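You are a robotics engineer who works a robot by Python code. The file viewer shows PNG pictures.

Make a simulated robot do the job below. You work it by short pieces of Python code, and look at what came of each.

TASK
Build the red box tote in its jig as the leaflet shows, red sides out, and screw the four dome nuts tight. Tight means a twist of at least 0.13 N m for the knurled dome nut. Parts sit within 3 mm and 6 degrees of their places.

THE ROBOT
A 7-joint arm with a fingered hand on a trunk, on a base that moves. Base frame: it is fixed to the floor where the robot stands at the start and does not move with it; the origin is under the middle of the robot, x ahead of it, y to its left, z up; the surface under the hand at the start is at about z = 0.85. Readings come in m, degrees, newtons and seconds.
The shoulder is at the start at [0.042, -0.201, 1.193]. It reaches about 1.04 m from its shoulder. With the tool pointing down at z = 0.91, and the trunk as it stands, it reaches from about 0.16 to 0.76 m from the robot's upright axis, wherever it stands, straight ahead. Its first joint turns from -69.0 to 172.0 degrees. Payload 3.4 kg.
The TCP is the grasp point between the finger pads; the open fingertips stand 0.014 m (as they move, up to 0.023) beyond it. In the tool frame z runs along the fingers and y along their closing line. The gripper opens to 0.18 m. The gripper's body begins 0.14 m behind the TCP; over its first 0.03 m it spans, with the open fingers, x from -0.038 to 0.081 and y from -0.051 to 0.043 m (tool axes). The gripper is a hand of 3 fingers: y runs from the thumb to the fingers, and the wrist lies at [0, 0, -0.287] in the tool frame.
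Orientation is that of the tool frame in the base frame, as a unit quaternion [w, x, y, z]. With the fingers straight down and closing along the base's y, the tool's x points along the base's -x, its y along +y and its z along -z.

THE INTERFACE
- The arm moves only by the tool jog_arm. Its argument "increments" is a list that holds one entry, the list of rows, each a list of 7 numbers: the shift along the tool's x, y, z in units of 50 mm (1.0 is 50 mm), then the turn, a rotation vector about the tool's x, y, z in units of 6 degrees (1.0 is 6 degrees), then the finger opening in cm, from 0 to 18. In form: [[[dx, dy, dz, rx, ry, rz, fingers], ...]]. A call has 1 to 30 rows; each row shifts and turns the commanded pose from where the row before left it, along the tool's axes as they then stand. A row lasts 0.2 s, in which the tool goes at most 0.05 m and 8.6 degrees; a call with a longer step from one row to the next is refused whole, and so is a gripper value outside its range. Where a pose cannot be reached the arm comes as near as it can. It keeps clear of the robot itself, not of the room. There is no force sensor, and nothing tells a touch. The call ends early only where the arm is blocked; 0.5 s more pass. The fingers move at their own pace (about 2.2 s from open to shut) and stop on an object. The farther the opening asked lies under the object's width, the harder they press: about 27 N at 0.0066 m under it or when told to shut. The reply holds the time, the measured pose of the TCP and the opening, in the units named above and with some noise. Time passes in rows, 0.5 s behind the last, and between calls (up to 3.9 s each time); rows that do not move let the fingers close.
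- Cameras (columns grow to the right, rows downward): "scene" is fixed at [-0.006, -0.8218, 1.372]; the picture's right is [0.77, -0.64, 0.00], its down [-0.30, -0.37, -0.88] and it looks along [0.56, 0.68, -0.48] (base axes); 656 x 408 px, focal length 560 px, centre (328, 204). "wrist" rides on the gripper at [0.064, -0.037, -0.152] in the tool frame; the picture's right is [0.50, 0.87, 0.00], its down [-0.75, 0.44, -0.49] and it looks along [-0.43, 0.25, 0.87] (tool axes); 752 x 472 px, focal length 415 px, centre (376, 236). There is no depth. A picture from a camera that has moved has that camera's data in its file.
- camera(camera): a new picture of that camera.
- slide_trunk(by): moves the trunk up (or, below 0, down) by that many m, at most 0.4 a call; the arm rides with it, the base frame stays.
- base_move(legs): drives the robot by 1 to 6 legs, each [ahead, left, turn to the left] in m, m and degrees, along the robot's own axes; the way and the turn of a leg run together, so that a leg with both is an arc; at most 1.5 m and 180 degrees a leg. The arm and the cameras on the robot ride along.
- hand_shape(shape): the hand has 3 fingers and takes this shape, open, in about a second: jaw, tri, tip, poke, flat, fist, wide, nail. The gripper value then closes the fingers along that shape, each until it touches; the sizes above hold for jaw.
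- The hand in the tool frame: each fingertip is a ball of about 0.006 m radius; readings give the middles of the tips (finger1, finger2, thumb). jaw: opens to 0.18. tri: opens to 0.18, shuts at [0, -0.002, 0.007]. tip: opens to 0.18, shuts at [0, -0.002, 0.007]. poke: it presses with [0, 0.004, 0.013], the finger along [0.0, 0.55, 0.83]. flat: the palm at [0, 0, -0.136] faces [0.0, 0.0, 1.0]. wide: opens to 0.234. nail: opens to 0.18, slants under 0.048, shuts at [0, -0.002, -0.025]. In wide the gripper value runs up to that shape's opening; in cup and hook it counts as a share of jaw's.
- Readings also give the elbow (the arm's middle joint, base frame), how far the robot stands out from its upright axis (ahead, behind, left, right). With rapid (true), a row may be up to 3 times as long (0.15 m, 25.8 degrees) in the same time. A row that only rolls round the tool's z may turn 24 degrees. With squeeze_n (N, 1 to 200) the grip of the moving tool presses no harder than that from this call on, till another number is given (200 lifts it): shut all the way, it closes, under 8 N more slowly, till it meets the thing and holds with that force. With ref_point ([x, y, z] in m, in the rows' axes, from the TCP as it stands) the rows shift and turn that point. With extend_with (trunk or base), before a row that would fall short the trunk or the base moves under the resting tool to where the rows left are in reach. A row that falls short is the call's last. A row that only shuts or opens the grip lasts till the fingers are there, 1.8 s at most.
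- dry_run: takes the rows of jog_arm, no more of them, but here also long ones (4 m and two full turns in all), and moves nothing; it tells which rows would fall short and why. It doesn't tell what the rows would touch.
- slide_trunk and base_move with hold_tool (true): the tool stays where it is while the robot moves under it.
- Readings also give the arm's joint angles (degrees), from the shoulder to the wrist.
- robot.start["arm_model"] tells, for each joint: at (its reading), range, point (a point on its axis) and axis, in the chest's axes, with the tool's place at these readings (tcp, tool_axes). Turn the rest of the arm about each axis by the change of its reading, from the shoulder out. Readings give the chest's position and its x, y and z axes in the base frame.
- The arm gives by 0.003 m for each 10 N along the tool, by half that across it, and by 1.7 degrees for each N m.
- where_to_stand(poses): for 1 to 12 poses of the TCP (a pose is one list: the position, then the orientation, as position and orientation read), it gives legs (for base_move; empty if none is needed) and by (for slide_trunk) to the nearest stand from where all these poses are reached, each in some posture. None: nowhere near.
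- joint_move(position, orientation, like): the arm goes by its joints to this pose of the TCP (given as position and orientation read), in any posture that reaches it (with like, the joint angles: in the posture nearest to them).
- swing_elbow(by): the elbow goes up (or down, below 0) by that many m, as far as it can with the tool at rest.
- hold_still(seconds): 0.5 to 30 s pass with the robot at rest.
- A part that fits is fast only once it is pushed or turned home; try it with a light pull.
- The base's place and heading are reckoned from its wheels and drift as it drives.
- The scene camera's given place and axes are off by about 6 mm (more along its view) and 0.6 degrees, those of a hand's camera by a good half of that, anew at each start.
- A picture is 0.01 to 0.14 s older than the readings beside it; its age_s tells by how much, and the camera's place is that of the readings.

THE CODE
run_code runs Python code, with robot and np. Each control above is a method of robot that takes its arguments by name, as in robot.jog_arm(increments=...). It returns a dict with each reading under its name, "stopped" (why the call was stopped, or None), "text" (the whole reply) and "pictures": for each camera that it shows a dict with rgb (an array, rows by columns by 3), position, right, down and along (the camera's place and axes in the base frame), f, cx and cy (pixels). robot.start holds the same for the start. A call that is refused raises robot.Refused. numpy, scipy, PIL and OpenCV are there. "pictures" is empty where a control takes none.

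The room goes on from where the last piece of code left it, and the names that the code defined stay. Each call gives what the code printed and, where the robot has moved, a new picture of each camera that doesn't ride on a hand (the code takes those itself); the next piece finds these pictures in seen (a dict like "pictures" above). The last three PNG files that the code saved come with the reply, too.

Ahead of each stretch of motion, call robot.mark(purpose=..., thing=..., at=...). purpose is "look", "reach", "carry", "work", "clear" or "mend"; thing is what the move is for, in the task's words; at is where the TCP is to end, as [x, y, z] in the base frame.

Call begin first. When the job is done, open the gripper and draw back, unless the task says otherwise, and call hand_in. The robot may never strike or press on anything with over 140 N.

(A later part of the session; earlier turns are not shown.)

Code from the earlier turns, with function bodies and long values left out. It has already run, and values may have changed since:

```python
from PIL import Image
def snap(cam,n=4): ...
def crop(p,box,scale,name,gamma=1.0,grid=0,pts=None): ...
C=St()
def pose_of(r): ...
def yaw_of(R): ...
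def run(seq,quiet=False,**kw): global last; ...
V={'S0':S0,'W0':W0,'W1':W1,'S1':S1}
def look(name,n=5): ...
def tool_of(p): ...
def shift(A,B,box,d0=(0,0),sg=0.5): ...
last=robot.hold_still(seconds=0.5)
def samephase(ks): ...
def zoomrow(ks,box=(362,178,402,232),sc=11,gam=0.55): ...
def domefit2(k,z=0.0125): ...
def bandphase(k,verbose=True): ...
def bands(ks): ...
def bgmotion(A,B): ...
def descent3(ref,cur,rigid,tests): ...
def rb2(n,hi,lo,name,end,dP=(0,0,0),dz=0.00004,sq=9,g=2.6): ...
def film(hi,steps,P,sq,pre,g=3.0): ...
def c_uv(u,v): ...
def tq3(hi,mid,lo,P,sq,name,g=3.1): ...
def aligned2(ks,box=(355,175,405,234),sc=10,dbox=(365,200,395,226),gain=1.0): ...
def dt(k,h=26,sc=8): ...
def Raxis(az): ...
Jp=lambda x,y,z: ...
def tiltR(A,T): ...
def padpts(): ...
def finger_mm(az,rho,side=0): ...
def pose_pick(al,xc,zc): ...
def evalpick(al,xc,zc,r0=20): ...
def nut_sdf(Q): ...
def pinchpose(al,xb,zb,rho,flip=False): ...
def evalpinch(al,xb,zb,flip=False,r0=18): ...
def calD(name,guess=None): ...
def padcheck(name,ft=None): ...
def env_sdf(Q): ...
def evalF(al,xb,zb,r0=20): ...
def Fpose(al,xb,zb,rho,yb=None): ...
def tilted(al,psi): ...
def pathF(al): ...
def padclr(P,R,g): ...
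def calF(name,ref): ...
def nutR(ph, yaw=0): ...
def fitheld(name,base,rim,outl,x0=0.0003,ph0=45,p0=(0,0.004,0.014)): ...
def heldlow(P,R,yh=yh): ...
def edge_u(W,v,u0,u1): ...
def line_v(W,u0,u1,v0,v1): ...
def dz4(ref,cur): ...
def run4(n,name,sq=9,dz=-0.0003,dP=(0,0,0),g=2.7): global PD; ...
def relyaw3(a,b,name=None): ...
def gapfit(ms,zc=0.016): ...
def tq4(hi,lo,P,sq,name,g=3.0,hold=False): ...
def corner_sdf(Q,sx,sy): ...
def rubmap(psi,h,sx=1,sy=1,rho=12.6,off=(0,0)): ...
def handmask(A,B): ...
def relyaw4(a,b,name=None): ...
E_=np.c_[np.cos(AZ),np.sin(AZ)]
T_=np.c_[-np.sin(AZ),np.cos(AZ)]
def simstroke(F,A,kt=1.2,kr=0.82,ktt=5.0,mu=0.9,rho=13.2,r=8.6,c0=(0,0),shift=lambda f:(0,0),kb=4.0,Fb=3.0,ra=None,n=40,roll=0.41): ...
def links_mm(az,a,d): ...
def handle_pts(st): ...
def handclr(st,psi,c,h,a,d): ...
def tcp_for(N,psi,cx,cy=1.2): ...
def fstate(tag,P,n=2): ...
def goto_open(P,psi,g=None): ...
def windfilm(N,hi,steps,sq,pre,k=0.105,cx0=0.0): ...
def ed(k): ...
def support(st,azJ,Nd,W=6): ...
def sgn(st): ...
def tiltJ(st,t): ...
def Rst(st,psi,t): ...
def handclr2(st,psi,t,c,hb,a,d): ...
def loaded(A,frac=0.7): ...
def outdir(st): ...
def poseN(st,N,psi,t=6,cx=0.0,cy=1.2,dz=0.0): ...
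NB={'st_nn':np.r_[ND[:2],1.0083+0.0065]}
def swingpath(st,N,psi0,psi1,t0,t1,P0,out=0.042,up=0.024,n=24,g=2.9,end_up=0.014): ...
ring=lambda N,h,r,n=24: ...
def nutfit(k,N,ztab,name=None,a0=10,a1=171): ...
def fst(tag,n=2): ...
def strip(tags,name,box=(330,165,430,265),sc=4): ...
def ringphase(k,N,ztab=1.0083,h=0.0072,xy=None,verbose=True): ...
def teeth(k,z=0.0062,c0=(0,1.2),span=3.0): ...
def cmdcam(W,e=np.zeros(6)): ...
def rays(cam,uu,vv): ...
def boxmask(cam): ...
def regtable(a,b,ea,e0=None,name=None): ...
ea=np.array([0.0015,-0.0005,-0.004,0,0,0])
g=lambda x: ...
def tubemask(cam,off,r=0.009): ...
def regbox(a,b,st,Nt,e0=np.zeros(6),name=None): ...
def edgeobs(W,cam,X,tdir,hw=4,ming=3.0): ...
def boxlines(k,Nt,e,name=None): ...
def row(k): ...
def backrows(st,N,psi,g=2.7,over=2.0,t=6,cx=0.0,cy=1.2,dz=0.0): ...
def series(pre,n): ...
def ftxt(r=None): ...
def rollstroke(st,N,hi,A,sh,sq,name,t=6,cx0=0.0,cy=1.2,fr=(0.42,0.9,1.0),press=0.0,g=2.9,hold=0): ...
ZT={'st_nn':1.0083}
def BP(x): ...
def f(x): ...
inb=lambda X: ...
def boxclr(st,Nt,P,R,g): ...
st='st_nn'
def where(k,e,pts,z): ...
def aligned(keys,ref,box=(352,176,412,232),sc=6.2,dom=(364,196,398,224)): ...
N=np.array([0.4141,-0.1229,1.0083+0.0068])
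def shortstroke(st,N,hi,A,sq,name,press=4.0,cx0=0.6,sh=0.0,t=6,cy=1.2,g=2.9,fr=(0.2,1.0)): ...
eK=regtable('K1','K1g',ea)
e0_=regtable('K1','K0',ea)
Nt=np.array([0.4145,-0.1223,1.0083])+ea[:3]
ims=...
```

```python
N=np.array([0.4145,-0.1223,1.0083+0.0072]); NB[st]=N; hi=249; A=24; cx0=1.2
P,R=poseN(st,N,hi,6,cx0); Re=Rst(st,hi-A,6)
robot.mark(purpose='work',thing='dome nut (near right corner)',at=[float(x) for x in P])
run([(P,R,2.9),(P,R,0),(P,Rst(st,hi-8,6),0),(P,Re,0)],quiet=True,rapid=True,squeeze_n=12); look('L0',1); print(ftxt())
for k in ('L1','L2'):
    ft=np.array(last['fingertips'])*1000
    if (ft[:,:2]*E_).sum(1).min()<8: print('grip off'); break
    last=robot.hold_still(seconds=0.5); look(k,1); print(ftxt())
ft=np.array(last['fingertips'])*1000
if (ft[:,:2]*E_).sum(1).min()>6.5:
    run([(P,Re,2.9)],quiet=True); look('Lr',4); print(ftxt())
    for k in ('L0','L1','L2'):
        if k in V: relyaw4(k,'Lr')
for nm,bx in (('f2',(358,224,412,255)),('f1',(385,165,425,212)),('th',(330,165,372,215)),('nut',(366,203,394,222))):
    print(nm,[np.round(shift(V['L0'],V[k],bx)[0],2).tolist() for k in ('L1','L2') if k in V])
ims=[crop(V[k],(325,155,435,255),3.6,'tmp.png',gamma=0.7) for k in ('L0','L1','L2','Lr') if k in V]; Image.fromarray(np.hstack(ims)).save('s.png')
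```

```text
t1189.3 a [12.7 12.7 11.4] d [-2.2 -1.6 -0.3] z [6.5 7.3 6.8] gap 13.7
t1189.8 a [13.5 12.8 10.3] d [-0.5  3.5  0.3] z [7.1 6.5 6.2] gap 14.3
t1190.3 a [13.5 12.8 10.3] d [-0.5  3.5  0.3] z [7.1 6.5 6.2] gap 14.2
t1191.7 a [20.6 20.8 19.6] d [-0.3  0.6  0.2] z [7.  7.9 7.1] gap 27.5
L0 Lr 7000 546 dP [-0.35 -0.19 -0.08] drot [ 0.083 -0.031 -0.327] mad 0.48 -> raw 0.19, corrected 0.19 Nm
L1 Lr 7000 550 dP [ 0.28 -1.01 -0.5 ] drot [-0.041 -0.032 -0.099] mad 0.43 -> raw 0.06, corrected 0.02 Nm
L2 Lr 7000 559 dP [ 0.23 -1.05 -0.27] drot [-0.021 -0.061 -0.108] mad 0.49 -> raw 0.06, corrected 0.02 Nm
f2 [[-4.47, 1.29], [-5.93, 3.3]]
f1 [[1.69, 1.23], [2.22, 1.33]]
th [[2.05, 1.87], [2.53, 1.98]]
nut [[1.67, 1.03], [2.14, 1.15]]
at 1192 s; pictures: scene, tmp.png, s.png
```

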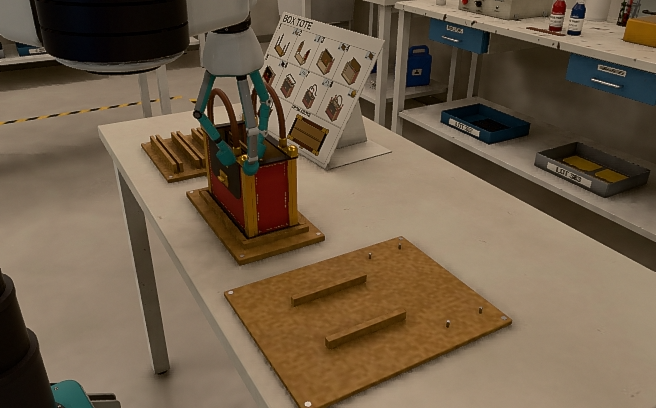

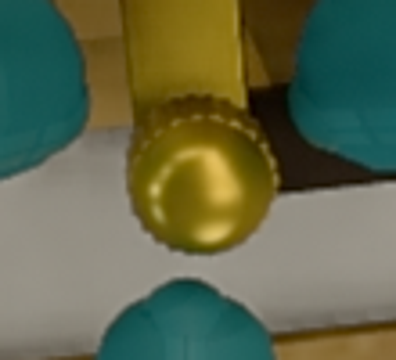

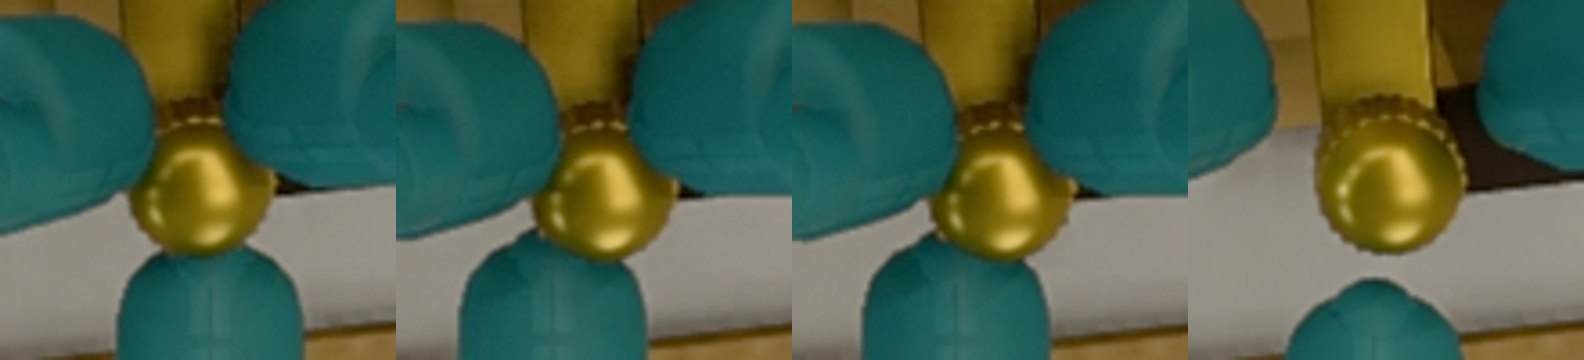

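```python
for i in range(4):
    r=robot.camera(camera='wrist'); p=r['pictures']['wrist']; print({k:v for k,v in r.items() if k!='pictures'},{k:v for k,v in p.items() if k not in('rgb','right','down','along','position')})
print(V['L0']['reply'],[k for k in V['L0']])
print(robot.start['text'][:1500])
print(robot.start['arm_model'])
r=robot.dry_run(increments=[[[0,0,0,0,0,-4.0,2.9]]]); print(r['text'])
```

```text
{'stopped': None, 'text': 'taken', 'taken': ''} {'f': 414.6, 'cx': 376.0, 'cy': 236.0, 'age_s': 0.106}
{'stopped': None, 'text': 'taken', 'taken': ''} {'f': 414.6, 'cx': 376.0, 'cy': 236.0, 'age_s': 0.106}
{'stopped': None, 'text': 'taken', 'taken': ''} {'f': 414.6, 'cx': 376.0, 'cy': 236.0, 'age_s': 0.106}
{'stopped': None, 'text': 'taken', 'taken': ''} {'f': 414.6, 'cx': 376.0, 'cy': 236.0, 'age_s': 0.106}
{'stopped': None, 'taken': ''} ['position', 'right', 'down', 'along', 'f', 'cx', 'cy', 'rgb', 'tcp', 'reply', 'cmd', 'read']
clock: 0.0
position: [0.4484, -0.0878, 1.1994]
orientation: [-0.001, 0.0, 1.0, 0.001]
finger_gap: 0.1799
shape: jaw
fingertips: [[0.0833, 0.0472, 0.0075], [-0.083, 0.0482, 0.0065], [0.0, -0.0963, 0.0077]]
joint angles: [116.4, 33.5, -75.2, 92.6, -68.5, 115.2, 156.4]
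elbow: [0.3502, -0.3903, 1.3248]
trunk travel left (down, up): [-0.3, 0.242]
robot x, y, heading: [0.0002, 0.0028, -0.1]
stands out: [0.563, 0.255, 0.238, 0.472]
chest position: [0.0255, -0.0038, 1.1932]
chest axes: [[0.9972, 0.0003, -0.0753], [0.0, 1.0, 0.0036], [0.0753, -0.0035, 0.9972]]
{'at': [116.35, 33.49, -75.2, 92.56, -68.51, 115.16, 156.35], 'range': [[-66.0, 170.0], [-23.0, 147.0], [-147.0, 147.0], [2.0, 144.0], [-164.0, 164.0], [-115.0, 115.0], [-172.0, 172.0]], 'point': [[0.0159, -0.1218, 0.0008], [0.0159, -0.1967, 0.0011], [0.102, -0.2603, 0.0443], [0.3146, -0.3827, 0.1602], [0.3765, -0.3047, 0.2236], [0.3955, -0.0772, 0.3267], [0.3998, -0.0775, 0.2719]], 'axis': [[-0.0003, -1.0, 0.0035], [0.4469, -0.0033, -0.8946], [0.7459, -0.5507, 0.3746], [-0.5583, -0.2101, 0.8026], [0.3296, 0.8316, 0.4469], [-0.913, 0.4013, -0.0735], [0.0776, -0.0061, -0.997]], 'slides': [False, False, False, False, False, False, False], 'tcp': [0.4178, -0.0789, 0.0404], 'tool_axes': [[-0.997, 0.0003, -0.0776], [0.0008, 1.0, -0.006], [0.0776, -0.0061, -0.997]]}
every row is in reach
fingertips at the last pose, as now bent (base frame): [[0.43, -0.109, 1.016], [0.418, -0.143, 1.012], [0.396, -0.115, 1.013]]
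at 1192 s; pictures: scene
```

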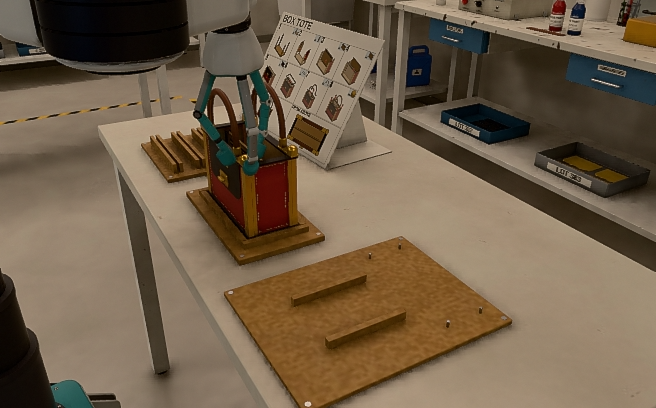

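```python
ks=sorted([k for k in V if 'read' in V[k]],key=lambda k:V[k]['read']['clock'])
for k in ks:
    r=V[k]['read']
    if r['clock']<345 and r['finger_gap']<0.022:
        ft=np.array(r['fingertips'])*1000; print(k,'t%.1f'%r['clock'],'gap %.1f'%(r['finger_gap']*1000),r['shape'],V[k]['cmd'][0].round(3),ft.round(1).tolist())
```

```text
W4 t13.5 gap 11.2 jaw [0.466 0.248 0.98 ] [[9.1, 5.2, 6.7], [-8.1, 5.1, 6.6], [0.4, -9.3, 6.2]]
W5 t18.2 gap 11.4 jaw [ 0.458 -0.126  1.134] [[9.9, 5.3, 6.5], [-7.0, 4.3, 6.2], [-0.2, -10.0, 5.1]]
W6 t19.2 gap 10.4 jaw [ 0.454 -0.126  1.12 ] [[7.9, 5.3, 6.3], [-7.0, 4.3, 6.2], [-0.2, -10.2, 6.6]]
W7 t21.0 gap 10.5 jaw [ 0.454 -0.126  1.06 ] [[7.9, 5.3, 6.3], [-7.0, 4.3, 5.6], [-0.6, -10.1, 6.1]]
W8 t22.8 gap 11.2 jaw [ 0.454 -0.126  0.991] [[7.9, 5.3, 6.3], [-7.3, 4.1, 5.8], [0.0, -8.4, 5.4]]
W10 t31.4 gap 11.6 jaw [0.483 0.351 0.979] [[8.8, 6.3, 6.0], [-8.3, 4.7, 5.4], [0.5, -9.1, 5.5]]
W11 t36.0 gap 11.7 jaw [0.489 0.057 1.13 ] [[10.3, 5.1, 5.4], [-6.9, 4.1, 6.2], [1.4, -9.8, 5.6]]
W12 t36.9 gap 11.8 jaw [0.49  0.058 1.121] [[10.3, 5.1, 5.4], [-6.9, 4.1, 6.2], [1.4, -9.8, 5.6]]
W13 t38.2 gap 10.9 jaw [0.489 0.058 1.105] [[8.9, 3.7, 5.5], [-6.9, 4.1, 6.2], [-0.5, -9.8, 6.6]]
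W14 t40.2 gap 11.3 jaw [0.49  0.058 0.992] [[8.9, 3.7, 5.5], [-8.8, 3.2, 6.2], [-0.5, -9.8, 6.6]]
W16 t48.7 gap 2.4 jaw [0.618 0.274 0.964] [[4.1, 1.8, 6.2], [-7.4, 4.9, 6.6], [-0.8, -5.1, 5.3]]
W17 t53.1 gap 2.5 jaw [ 0.474 -0.035  1.12 ] [[4.1, 1.8, 6.2], [-7.4, 4.9, 6.6], [0.0, -3.8, 6.4]]
W18 t54.4 gap 2.5 jaw [ 0.477 -0.032  1.106] [[4.1, 1.8, 6.2], [-7.4, 4.9, 6.6], [0.0, -3.8, 6.4]]
W19 t56.2 gap 2.4 jaw [ 0.476 -0.033  1.08 ] [[4.1, 1.8, 6.2], [-7.4, 4.9, 6.6], [0.0, -3.8, 6.4]]
W20 t58.1 gap 2.9 jaw [ 0.476 -0.033  0.974] [[4.1, 1.8, 6.2], [-7.3, 6.1, 7.4], [0.0, -3.8, 6.4]]
W21 t65.2 gap 21.0 jaw [0.509 0.294 1.018] [[14.1, 7.3, 7.1], [-15.5, 7.3, 8.3], [-0.1, -16.9, 6.6]]
W22 t67.9 gap 3.3 jaw [0.51  0.294 0.973] [[4.0, 1.7, 5.8], [-7.0, 5.5, 7.0], [0.5, -3.8, 6.8]]
W23 t74.5 gap 3.3 jaw [ 0.514 -0.042  1.13 ] [[4.7, 1.4, 6.4], [-5.4, 5.6, 6.8], [0.5, -3.8, 6.8]]
W23b t74.5 gap 3.3 jaw [ 0.514 -0.042  1.13 ] [[4.7, 1.4, 6.4], [-5.4, 5.6, 6.8], [0.5, -3.8, 6.8]]
W24 t76.4 gap 3.3 jaw [ 0.516 -0.039  1.113] [[4.7, 1.4, 6.4], [-5.4, 5.6, 6.8], [0.5, -3.8, 6.8]]
W25 t77.9 gap 3.3 jaw [ 0.516 -0.039  1.089] [[4.7, 1.4, 6.4], [-5.4, 5.6, 6.8], [0.5, -3.8, 6.8]]
W26 t79.8 gap 3.4 jaw [ 0.516 -0.039  0.982] [[4.7, 1.4, 6.4], [-5.4, 5.6, 6.8], [0.5, -3.8, 6.8]]
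W27 t85.2 gap 21.9 jaw [0.56  0.285 1.018] [[15.2, 9.5, 6.8], [-15.4, 8.7, 6.7], [-0.1, -16.8, 7.3]]
W28 t87.6 gap 0.2 jaw [0.562 0.285 0.973] [[5.9, 3.0, 8.5], [-11.1, 7.3, 8.7], [0.6, -6.1, 9.0]]
W28b t88.2 gap 1.8 jaw [0.562 0.285 0.973] [[4.0, 3.3, 6.1], [-8.7, 6.6, 6.9], [0.1, -2.6, 6.7]]
W29 t92.4 gap 1.9 jaw [ 0.436 -0.028  1.131] [[4.0, 3.3, 6.1], [-8.7, 6.6, 6.9], [0.1, -2.6, 6.7]]
W30 t94.1 gap 1.9 jaw [ 0.437 -0.028  1.115] [[4.0, 3.3, 6.1], [-8.7, 6.6, 6.9], [0.1, -2.6, 6.7]]
W31 t95.9 gap 1.9 jaw [ 0.436 -0.026  1.091] [[4.0, 3.3, 6.1], [-8.7, 6.6, 6.9], [0.1, -2.6, 6.7]]
W32 t98.0 gap 2.1 jaw [ 0.436 -0.026  0.984] [[4.0, 3.3, 6.1], [-8.2, 5.7, 6.6], [0.1, -2.6, 6.7]]
W35 t106.8 gap 13.0 jaw [ 0.415 -0.356  0.88 ] [[4.0, 3.5, 3.9], [-3.9, 4.4, 4.0], [-0.2, -4.8, 2.5]]
W36 t108.4 gap 7.3 jaw [ 0.415 -0.356  0.896] [[2.1, 1.3, 6.2], [-4.4, -0.4, 5.8], [-0.1, -6.9, 4.0]]
W37 t110.6 gap 6.7 jaw [ 0.381 -0.35   0.878] [[2.1, 1.3, 6.2], [-4.4, -0.4, 5.8], [-0.2, -5.9, 3.8]]
W75 t187.7 gap 19.2 jaw [ 0.518 -0.379  0.954] [[5.5, 4.0, 4.8], [-5.6, 4.2, 4.4], [-0.2, -15.2, 5.6]]
W76 t189.1 gap 17.7 jaw [ 0.518 -0.379  0.968] [[5.1, 3.1, 4.7], [-5.6, 2.9, 4.4], [-0.1, -16.3, 5.8]]
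W77 t193.6 gap 18.5 jaw [ 0.507 -0.043  1.115] [[5.1, 3.1, 4.7], [-5.6, 2.9, 4.4], [0.2, -14.9, 5.8]]
W78 t194.6 gap 18.4 jaw [ 0.507 -0.043  1.11 ] [[5.1, 3.1, 4.7], [-5.6, 2.9, 4.4], [0.2, -14.9, 5.8]]
W79 t195.8 gap 18.8 jaw [ 0.506 -0.043  1.104] [[5.1, 3.1, 4.7], [-5.6, 2.9, 4.4], [0.3, -15.4, 5.9]]
W82 t206.9 gap 15.3 jaw [ 0.575 -0.39   0.969] [[4.1, 5.2, 4.4], [-5.4, 4.8, 4.2], [0.4, -13.5, 5.6]]
W83 t212.0 gap 15.3 jaw [ 0.427 -0.03   1.111] [[4.6, 3.5, 4.9], [-4.7, 4.2, 4.5], [0.1, -13.5, 5.8]]
W84 t213.1 gap 15.4 jaw [ 0.427 -0.032  1.108] [[4.6, 3.5, 4.9], [-4.7, 4.2, 4.5], [0.1, -13.5, 5.8]]
W85 t215.0 gap 15.3 jaw [ 0.427 -0.031  1.102] [[3.5, 4.9, 5.2], [-4.6, 4.6, 3.7], [-0.1, -13.0, 5.1]]
W87 t220.7 gap 6.1 jaw [ 0.431 -0.032  1.095] [[7.6, 4.1, 6.9], [-7.0, 4.7, 6.9], [-0.3, -9.8, 7.3]]
W88 t222.0 gap 6.1 jaw [ 0.431 -0.03   1.102] [[7.4, 5.1, 7.4], [-8.6, 4.2, 7.5], [0.5, -10.1, 6.8]]
W89 t222.0 gap 6.1 jaw [ 0.431 -0.03   1.102] [[7.4, 5.1, 7.4], [-8.6, 4.2, 7.5], [0.5, -10.1, 6.8]]
W90 t222.9 gap 6.1 jaw [ 0.431 -0.03   1.102] [[7.4, 5.1, 7.4], [-8.6, 4.2, 7.5], [0.5, -10.1, 6.8]]
W91 t224.2 gap 6.8 jaw [ 0.429 -0.029  1.102] [[7.4, 5.1, 7.4], [-8.6, 4.2, 7.5], [-0.8, -8.7, 7.3]]
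W92 t225.6 gap 4.3 jaw [ 0.426 -0.029  1.101] [[7.4, 5.1, 7.4], [-8.6, 4.2, 7.5], [0.7, -8.7, 7.9]]
W93 t227.7 gap 6.0 jaw [ 0.426 -0.028  1.095] [[7.4, 5.1, 7.4], [-8.8, 6.1, 7.7], [0.4, -10.0, 8.0]]
W94 t229.1 gap 7.5 jaw [ 0.428 -0.029  1.088] [[7.4, 5.1, 7.4], [-8.8, 6.1, 7.7], [-0.2, -9.6, 7.1]]
W98 t237.5 gap 16.1 jaw [ 0.518 -0.219  0.875] [[9.8, 5.8, 7.2], [-12.2, 6.9, 7.1], [0.5, -12.1, 5.1]]
W99 t240.2 gap 15.3 jaw [ 0.496 -0.138  1.045] [[10.0, 7.1, 7.2], [-10.7, 7.2, 7.2], [0.5, -12.1, 6.7]]
W100 t241.5 gap 15.0 jaw [ 0.497 -0.139  1.028] [[10.0, 7.1, 7.2], [-12.2, 6.5, 6.7], [0.5, -12.1, 6.7]]
W101 t242.5 gap 15.0 jaw [ 0.497 -0.139  1.023] [[9.5, 7.2, 6.1], [-11.5, 7.0, 6.5], [-0.1, -13.6, 6.8]]
W102 t244.2 gap 16.0 jaw [ 0.497 -0.139  1.022] [[10.9, 6.4, 6.3], [-12.0, 6.4, 6.1], [0.3, -12.3, 7.1]]
at 1192 s; pictures: none, as the robot has not moved
```

```python
gm=lambda x:((np.clip(x,0,255)/255.)**0.7*255).astype(np.uint8)
def ov(a,b,box=(180,60,580,360)):
    A=gm(V[a]['rgb'])[box[1]:box[3],box[0]:box[2]]; B_=gm(V[b]['rgb'])[box[1]:box[3],box[0]:box[2]]
    return np.hstack([A,B_,np.stack([A.mean(2),B_.mean(2),B_.mean(2)],-1).astype(np.uint8)])
Image.fromarray(np.vstack([ov('W5','W7'),ov('W17','W19'),ov('W23','W25'),ov('W29','W31')])).resize((1500,1500),Image.BICUBIC).save('a.png')
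```

```text
at 1192 s; pictures: a.png
```

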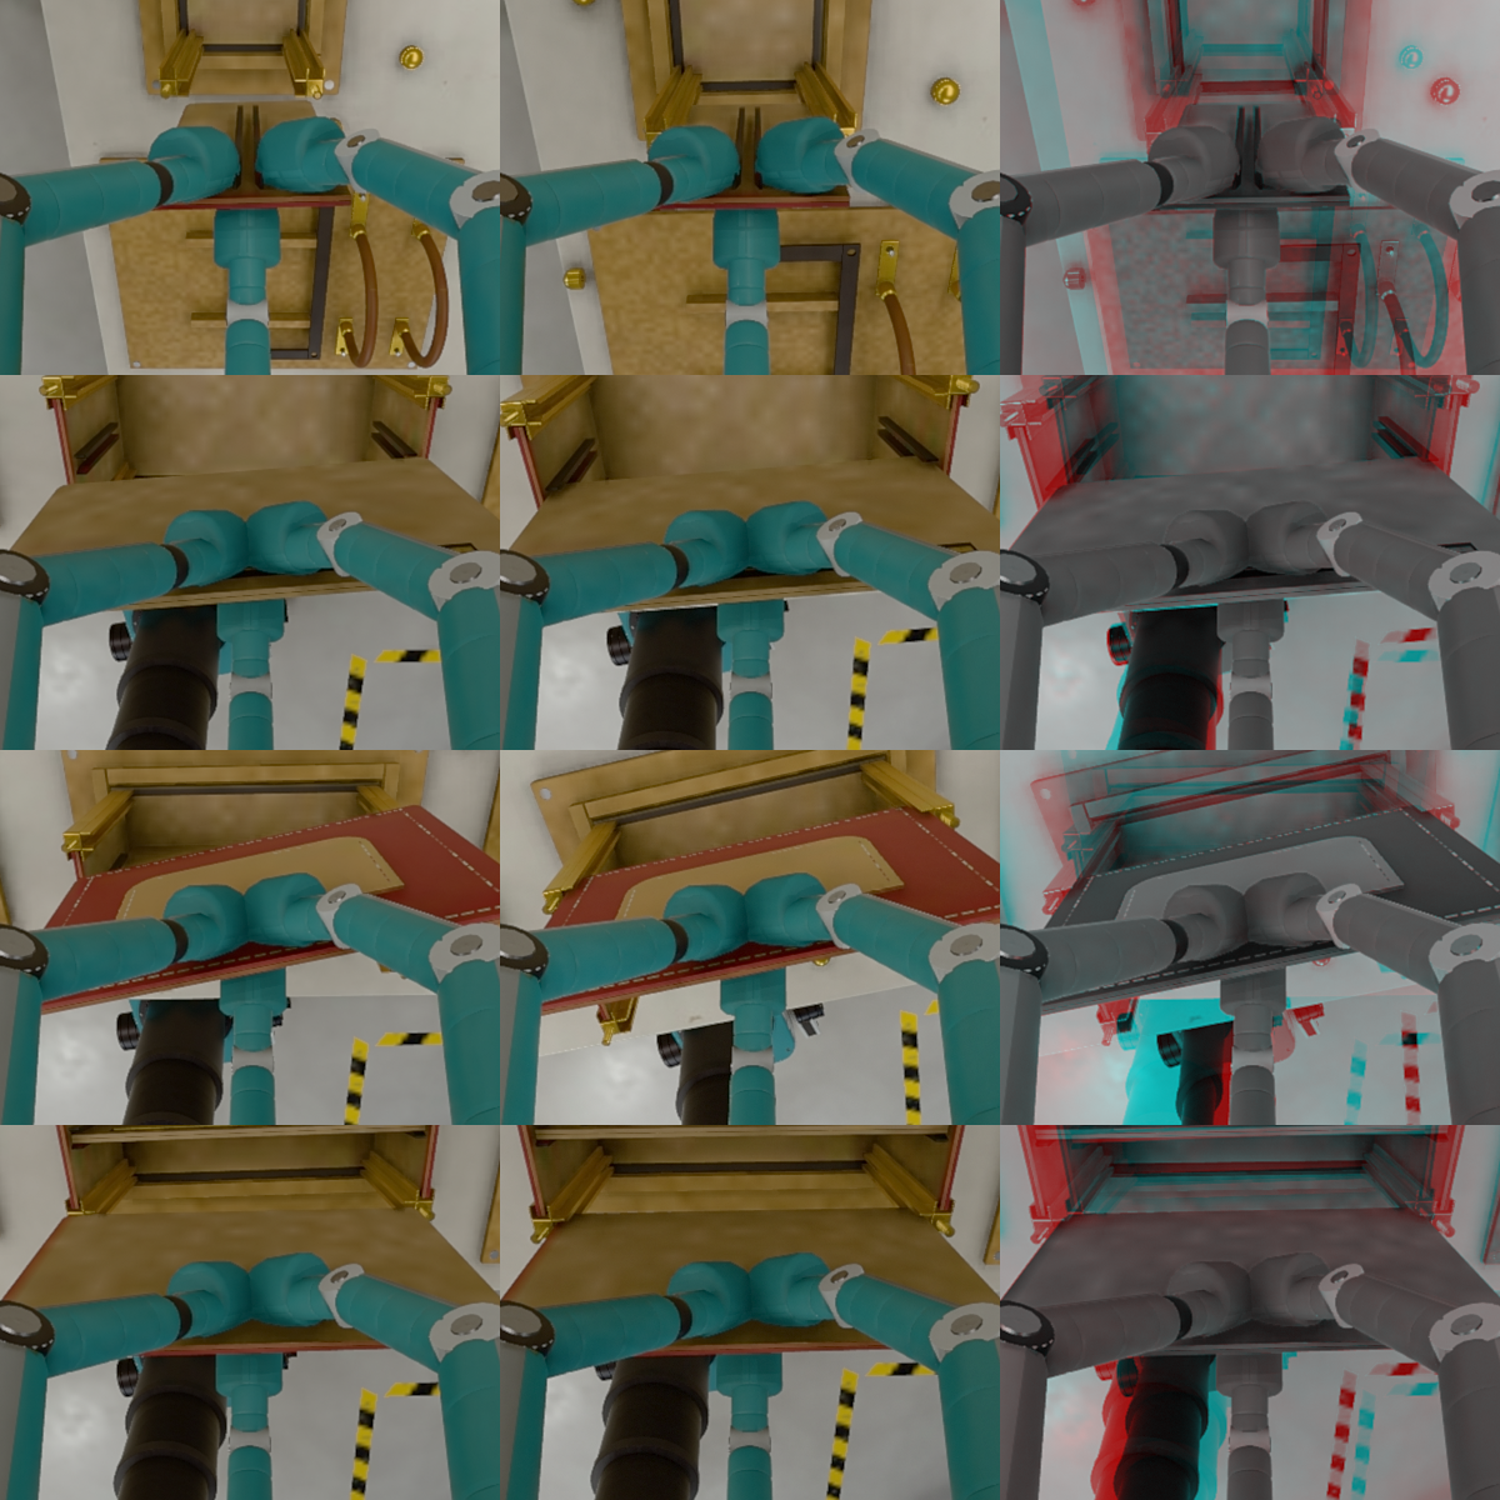

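```python
def sh(a,b,bx):
    d,q=shift(V[a],V[b],bx); return np.round(d,2).tolist(),round(q,3)
for a,b in (('W23','W24'),('W23','W25'),('W22','W25')):
    print(a,b,V[b]['read']['clock']-V[a]['read']['clock'],'pocket corner',sh(a,b,(470,148,510,180)),'pocket left',sh(a,b,(272,165,305,198)),'stitch',sh(a,b,(430,190,470,205)),'thumb',sh(a,b,(312,165,345,200)))
for a,b in (('W17','W18'),('W17','W19'),('W16','W19')):
    print(a,b,V[b]['read']['clock']-V[a]['read']['clock'],'edge',sh(a,b,(420,222,470,240)),'tex',sh(a,b,(450,140,520,175)),'thumb',sh(a,b,(312,165,345,200)))
for a,b in (('W29','W30'),('W29','W31')):
    print(a,b,V[b]['read']['clock']-V[a]['read']['clock'],'edge',sh(a,b,(410,222,460,244)),'tex',sh(a,b,(450,140,520,175)))
ims=[crop(V[k],(300,130,460,290),3,'tmp.png',gamma=0.7) for k in ('W35','W36','W75','W76','W82','W85','W98','W100')]
Image.fromarray(np.vstack([np.hstack(ims[:4]),np.hstack(ims[4:])])).resize((1600,800)).save('a.png')
for k in ('L0','L1','L2','Lr','Ig0','Ir','K1g','K1'):
    r=V[k]['read']; print(k,r['joint angles'][6],round(yaw_of(pose_of(r)[1])%360,2),round(yaw_of(tool_of(V[k])[1])%360,2))
```

```text
W23 W24 1.9000000000000057 pocket corner ([-0.06, -0.22], np.float64(0.994)) pocket left ([-0.09, 0.08], np.float64(0.99)) stitch ([-0.03, -0.11], np.float64(0.995)) thumb ([0.02, 0.01], np.float64(0.983))
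W23 W25 3.4000000000000057 pocket corner ([-0.1, -0.3], np.float64(0.992)) pocket left ([-0.12, 0.1], np.float64(0.993)) stitch ([-0.1, -0.31], np.float64(0.994)) thumb ([0.04, 0.04], np.float64(0.984))
W22 W25 10.0 pocket corner ([0.64, 2.39], np.float64(0.094)) pocket left ([6.13, 2.13], np.float64(0.733)) stitch ([-1.59, -2.92], np.float64(0.976)) thumb ([-0.29, 0.03], np.float64(0.778))
W17 W18 1.2999999999999972 edge ([-0.39, -0.05], np.float64(0.994)) tex ([-0.01, -0.01], np.float64(0.997)) thumb ([0.04, -0.03], np.float64(0.99))
W17 W19 3.1000000000000014 edge ([0.28, -0.07], np.float64(0.987)) tex ([-0.06, -0.03], np.float64(0.984)) thumb ([0.01, 0.0], np.float64(0.989))
W16 W19 7.5 edge ([10.24, 4.52], np.float64(0.8)) tex ([-0.82, 0.32], np.float64(0.82)) thumb ([1.95, 1.69], np.float64(0.969))
W29 W30 1.6999999999999886 edge ([-1.1, -0.07], np.float64(0.904)) tex ([0.06, -0.07], np.float64(0.993))
W29 W31 3.5 edge ([1.65, 0.13], np.float64(0.906)) tex ([0.07, 0.01], np.float64(0.974))
L0 -93.3 225.08 224.95
L1 -93.3 225.07 225.01
L2 -93.3 225.08 225.01
Lr -93.3 224.92 225.05
Ig0 -85.6 217.97 218.03
Ir -85.7 218.09 218.17
K1g -102.3 234.25 234.39
K1 -117.3 249.36 249.47
at 1192 s; pictures: tmp.png, a.png
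```

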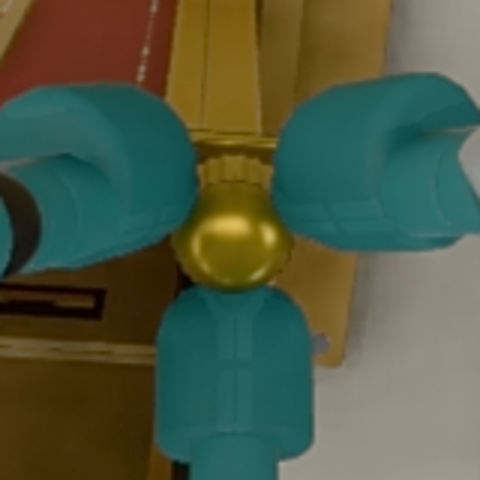

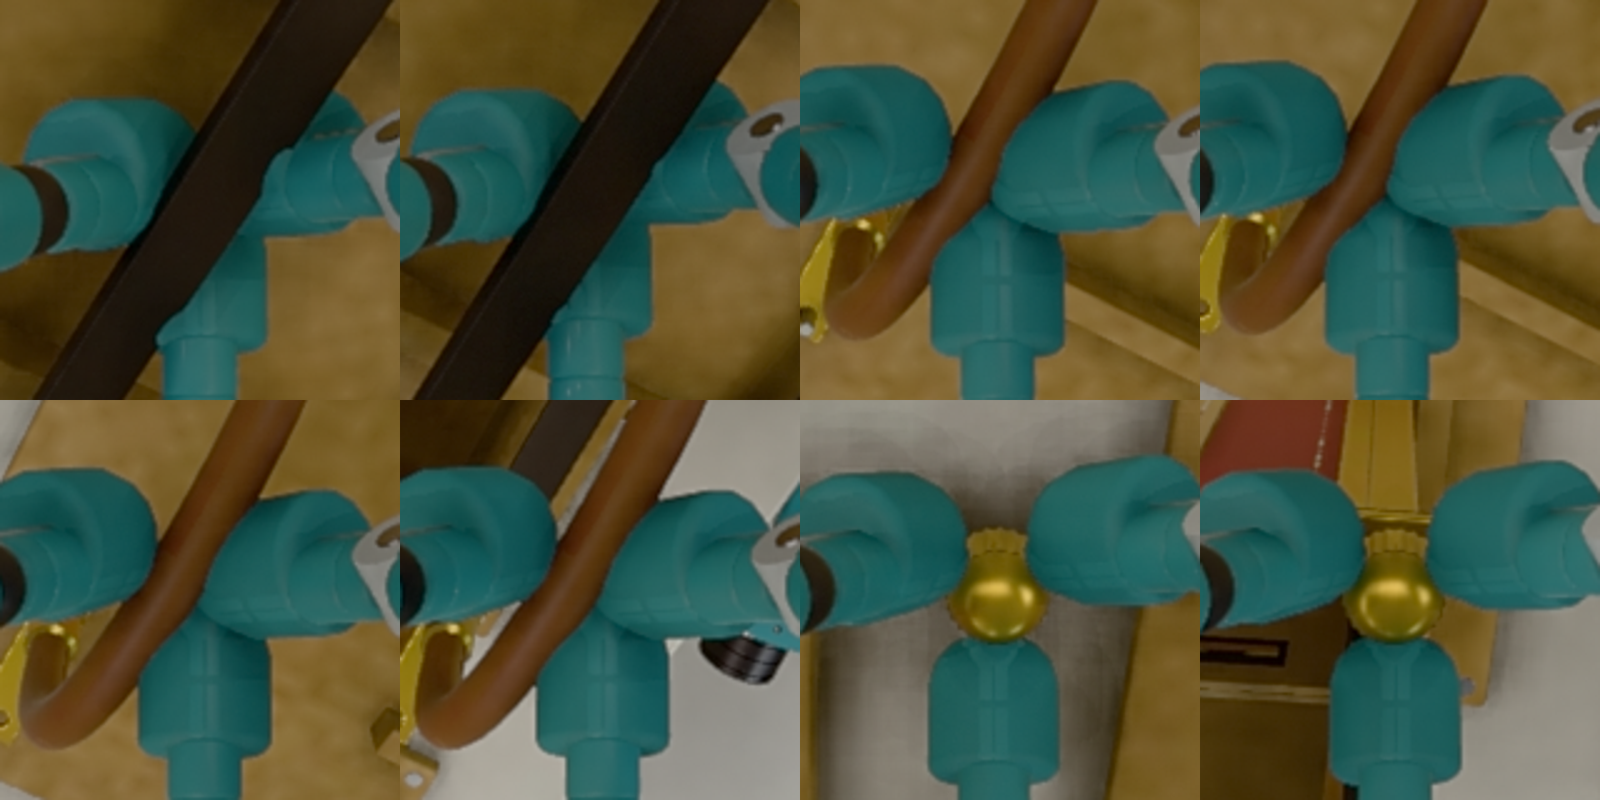

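```python
import inspect, time
look('z0',5)
Image.fromarray(np.clip(V['z0']['rgb'],0,255).astype(np.uint8)).resize((1504,944),Image.LANCZOS).save('w.png')
S=snap('scene',5)
Image.fromarray(np.clip(S['rgb'],0,255).astype(np.uint8)).resize((1312,816),Image.LANCZOS).save('s.png')
print(robot.start['text'][:3000])
```

```text
clock: 0.0
position: [0.4484, -0.0878, 1.1994]
orientation: [-0.001, 0.0, 1.0, 0.001]
finger_gap: 0.1799
shape: jaw
fingertips: [[0.0833, 0.0472, 0.0075], [-0.083, 0.0482, 0.0065], [0.0, -0.0963, 0.0077]]
joint angles: [116.4, 33.5, -75.2, 92.6, -68.5, 115.2, 156.4]
elbow: [0.3502, -0.3903, 1.3248]
trunk travel left (down, up): [-0.3, 0.242]
robot x, y, heading: [0.0002, 0.0028, -0.1]
stands out: [0.563, 0.255, 0.238, 0.472]
chest position: [0.0255, -0.0038, 1.1932]
chest axes: [[0.9972, 0.0003, -0.0753], [0.0, 1.0, 0.0036], [0.0753, -0.0035, 0.9972]]
at 1192 s; pictures: w.png, s.png
```

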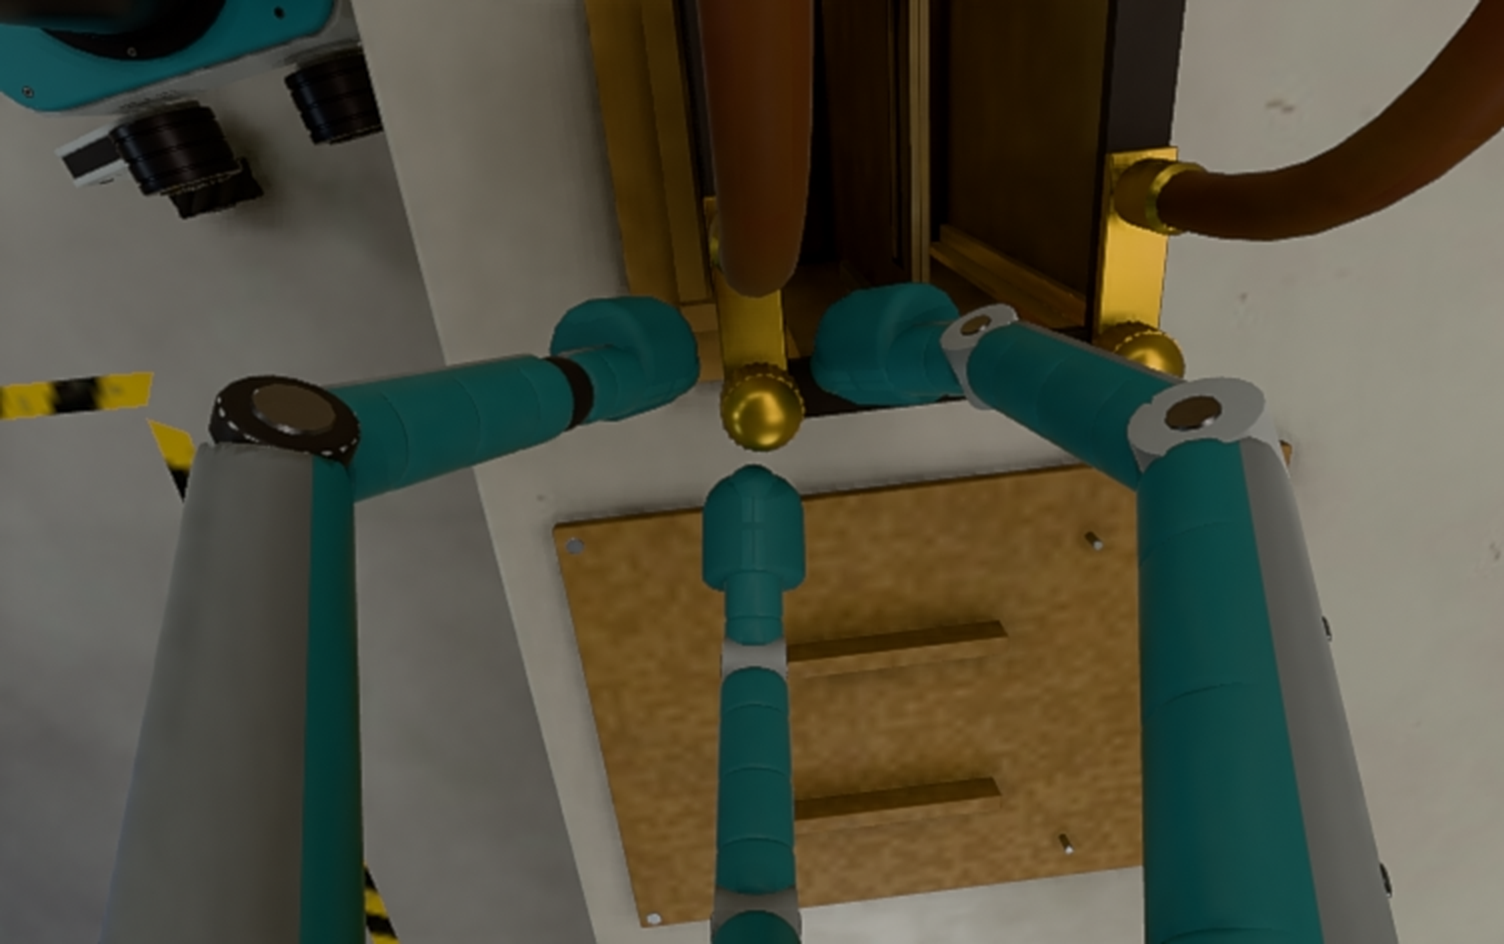

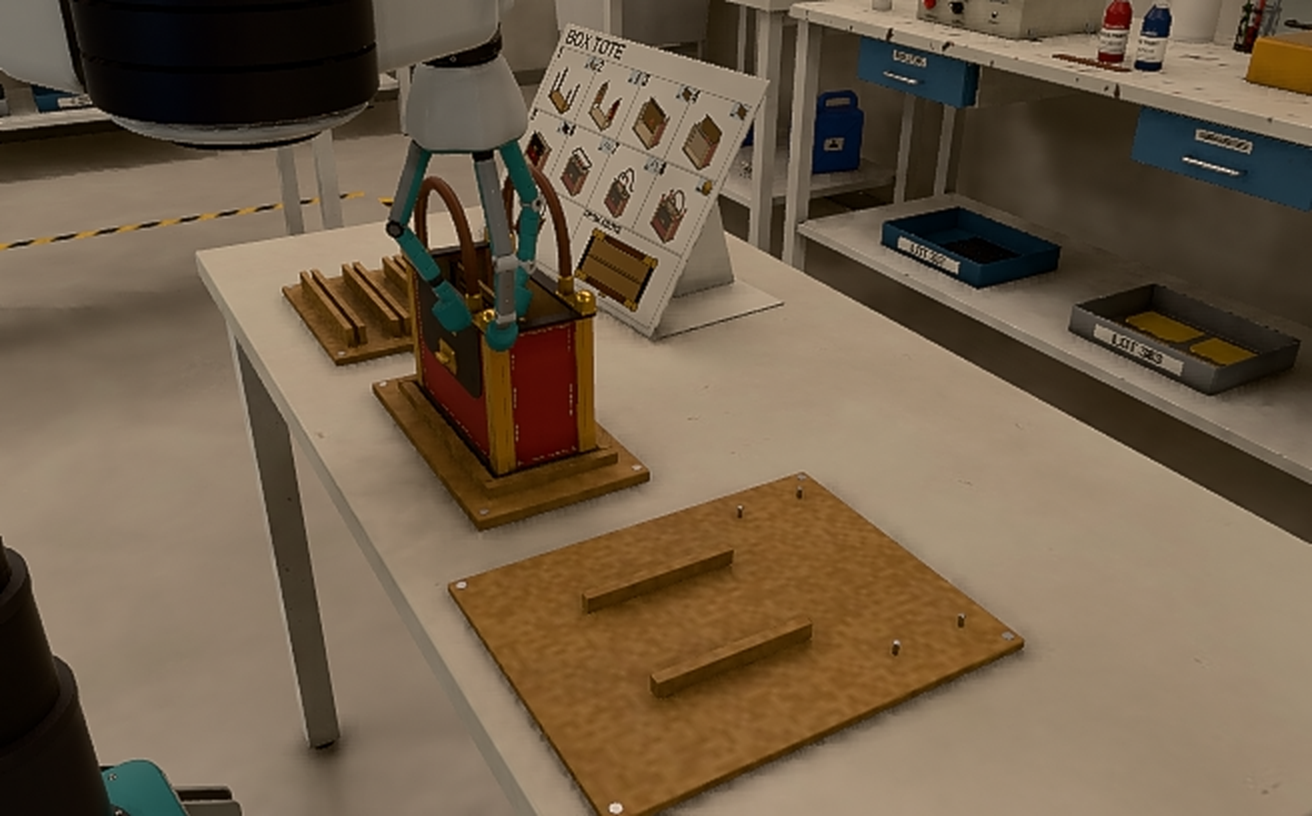

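```python
ks=list(V.keys()); print(len(ks))
for k in ks[-150:]:
    W=V[k]
    try:
        r=W['reply']; P,R=W['cmd']; ft=np.array(r['fingertips'])*1000
        print('%-8s t%.0f P %s psi %.0f n? a %s d %s'%(k,r['clock'],(P*1000).round(0).astype(int),yaw_of(R)%360,(ft[:,:2]*E_).sum(1).round(1),(ft[:,:2]*T_).sum(1).round(1)))
    except Exception as e: print(k,'-')
```

```text
454
H292 -
H288 -
W161 -
S161 -
W162 -
W163 -
W164g -
W164r -
W165g -
W165r -
W166g -
W166r -
W170 -
W171 -
W172g -
W172r -
W173f -
W173g -
W173r -
W174 -
W175f -
W175g -
W175r -
W176 -
W177f -
W177g -
W177r -
W178 -
W179 -
F1o -
F10 -
F11 -
F12 -
F13 -
F14 -
F15 -
F16 -
F1r -
W180 -
W181 -
W182f -
W182g -
W182r -
W183 -
W184f -
W184r -
W185f -
W185g -
W185r -
S185 -
W190 -
S190 -
W191 -
W192 -
W193 -
W194 -
W195 -
W196 -
W197 -
W198 -
W199 -
W200 -
W201 -
W202 -
W203 -
W204 -
W205 -
W206 -
W207 -
W208 -
W209 -
W210 -
D0f -
D0g -
D0r -
D1f -
D1g -
D1r -
D2f -
D2g -
D2r -
D3 -
D4 -
D5o -
D50 -
D51 -
D52 -
D53 -
D54 -
D55 -
D5r -
D6o -
D7g -
D7r -
D8g -
D8r -
D90g -
D90r -
D91g -
D91r -
D92g -
D92r -
D93g -
D93r -
D94g -
D94r -
E0g -
E0r -
E1g -
E1r -
E2g -
E2r -
E3g -
E3r -
E4g -
E4r -
G0 -
G1 -
G2 -
G3 -
G4 -
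G5 -
now -
H5 -
H6 -
H7 -
H8 -
I0 -
Ig0 -
Ig1 -
Ig2 -
Ig3 -
Ig4 -
Ig5 -
Ir -
J0 -
Jg -
Jr -
J1 -
S_J1 -
J2 -
S_J2 -
K1g -
K1 -
Ig -
L0 -
L1 -
L2 -
Lr -
z0 -
at 1192 s; pictures: none, as the robot has not moved
```

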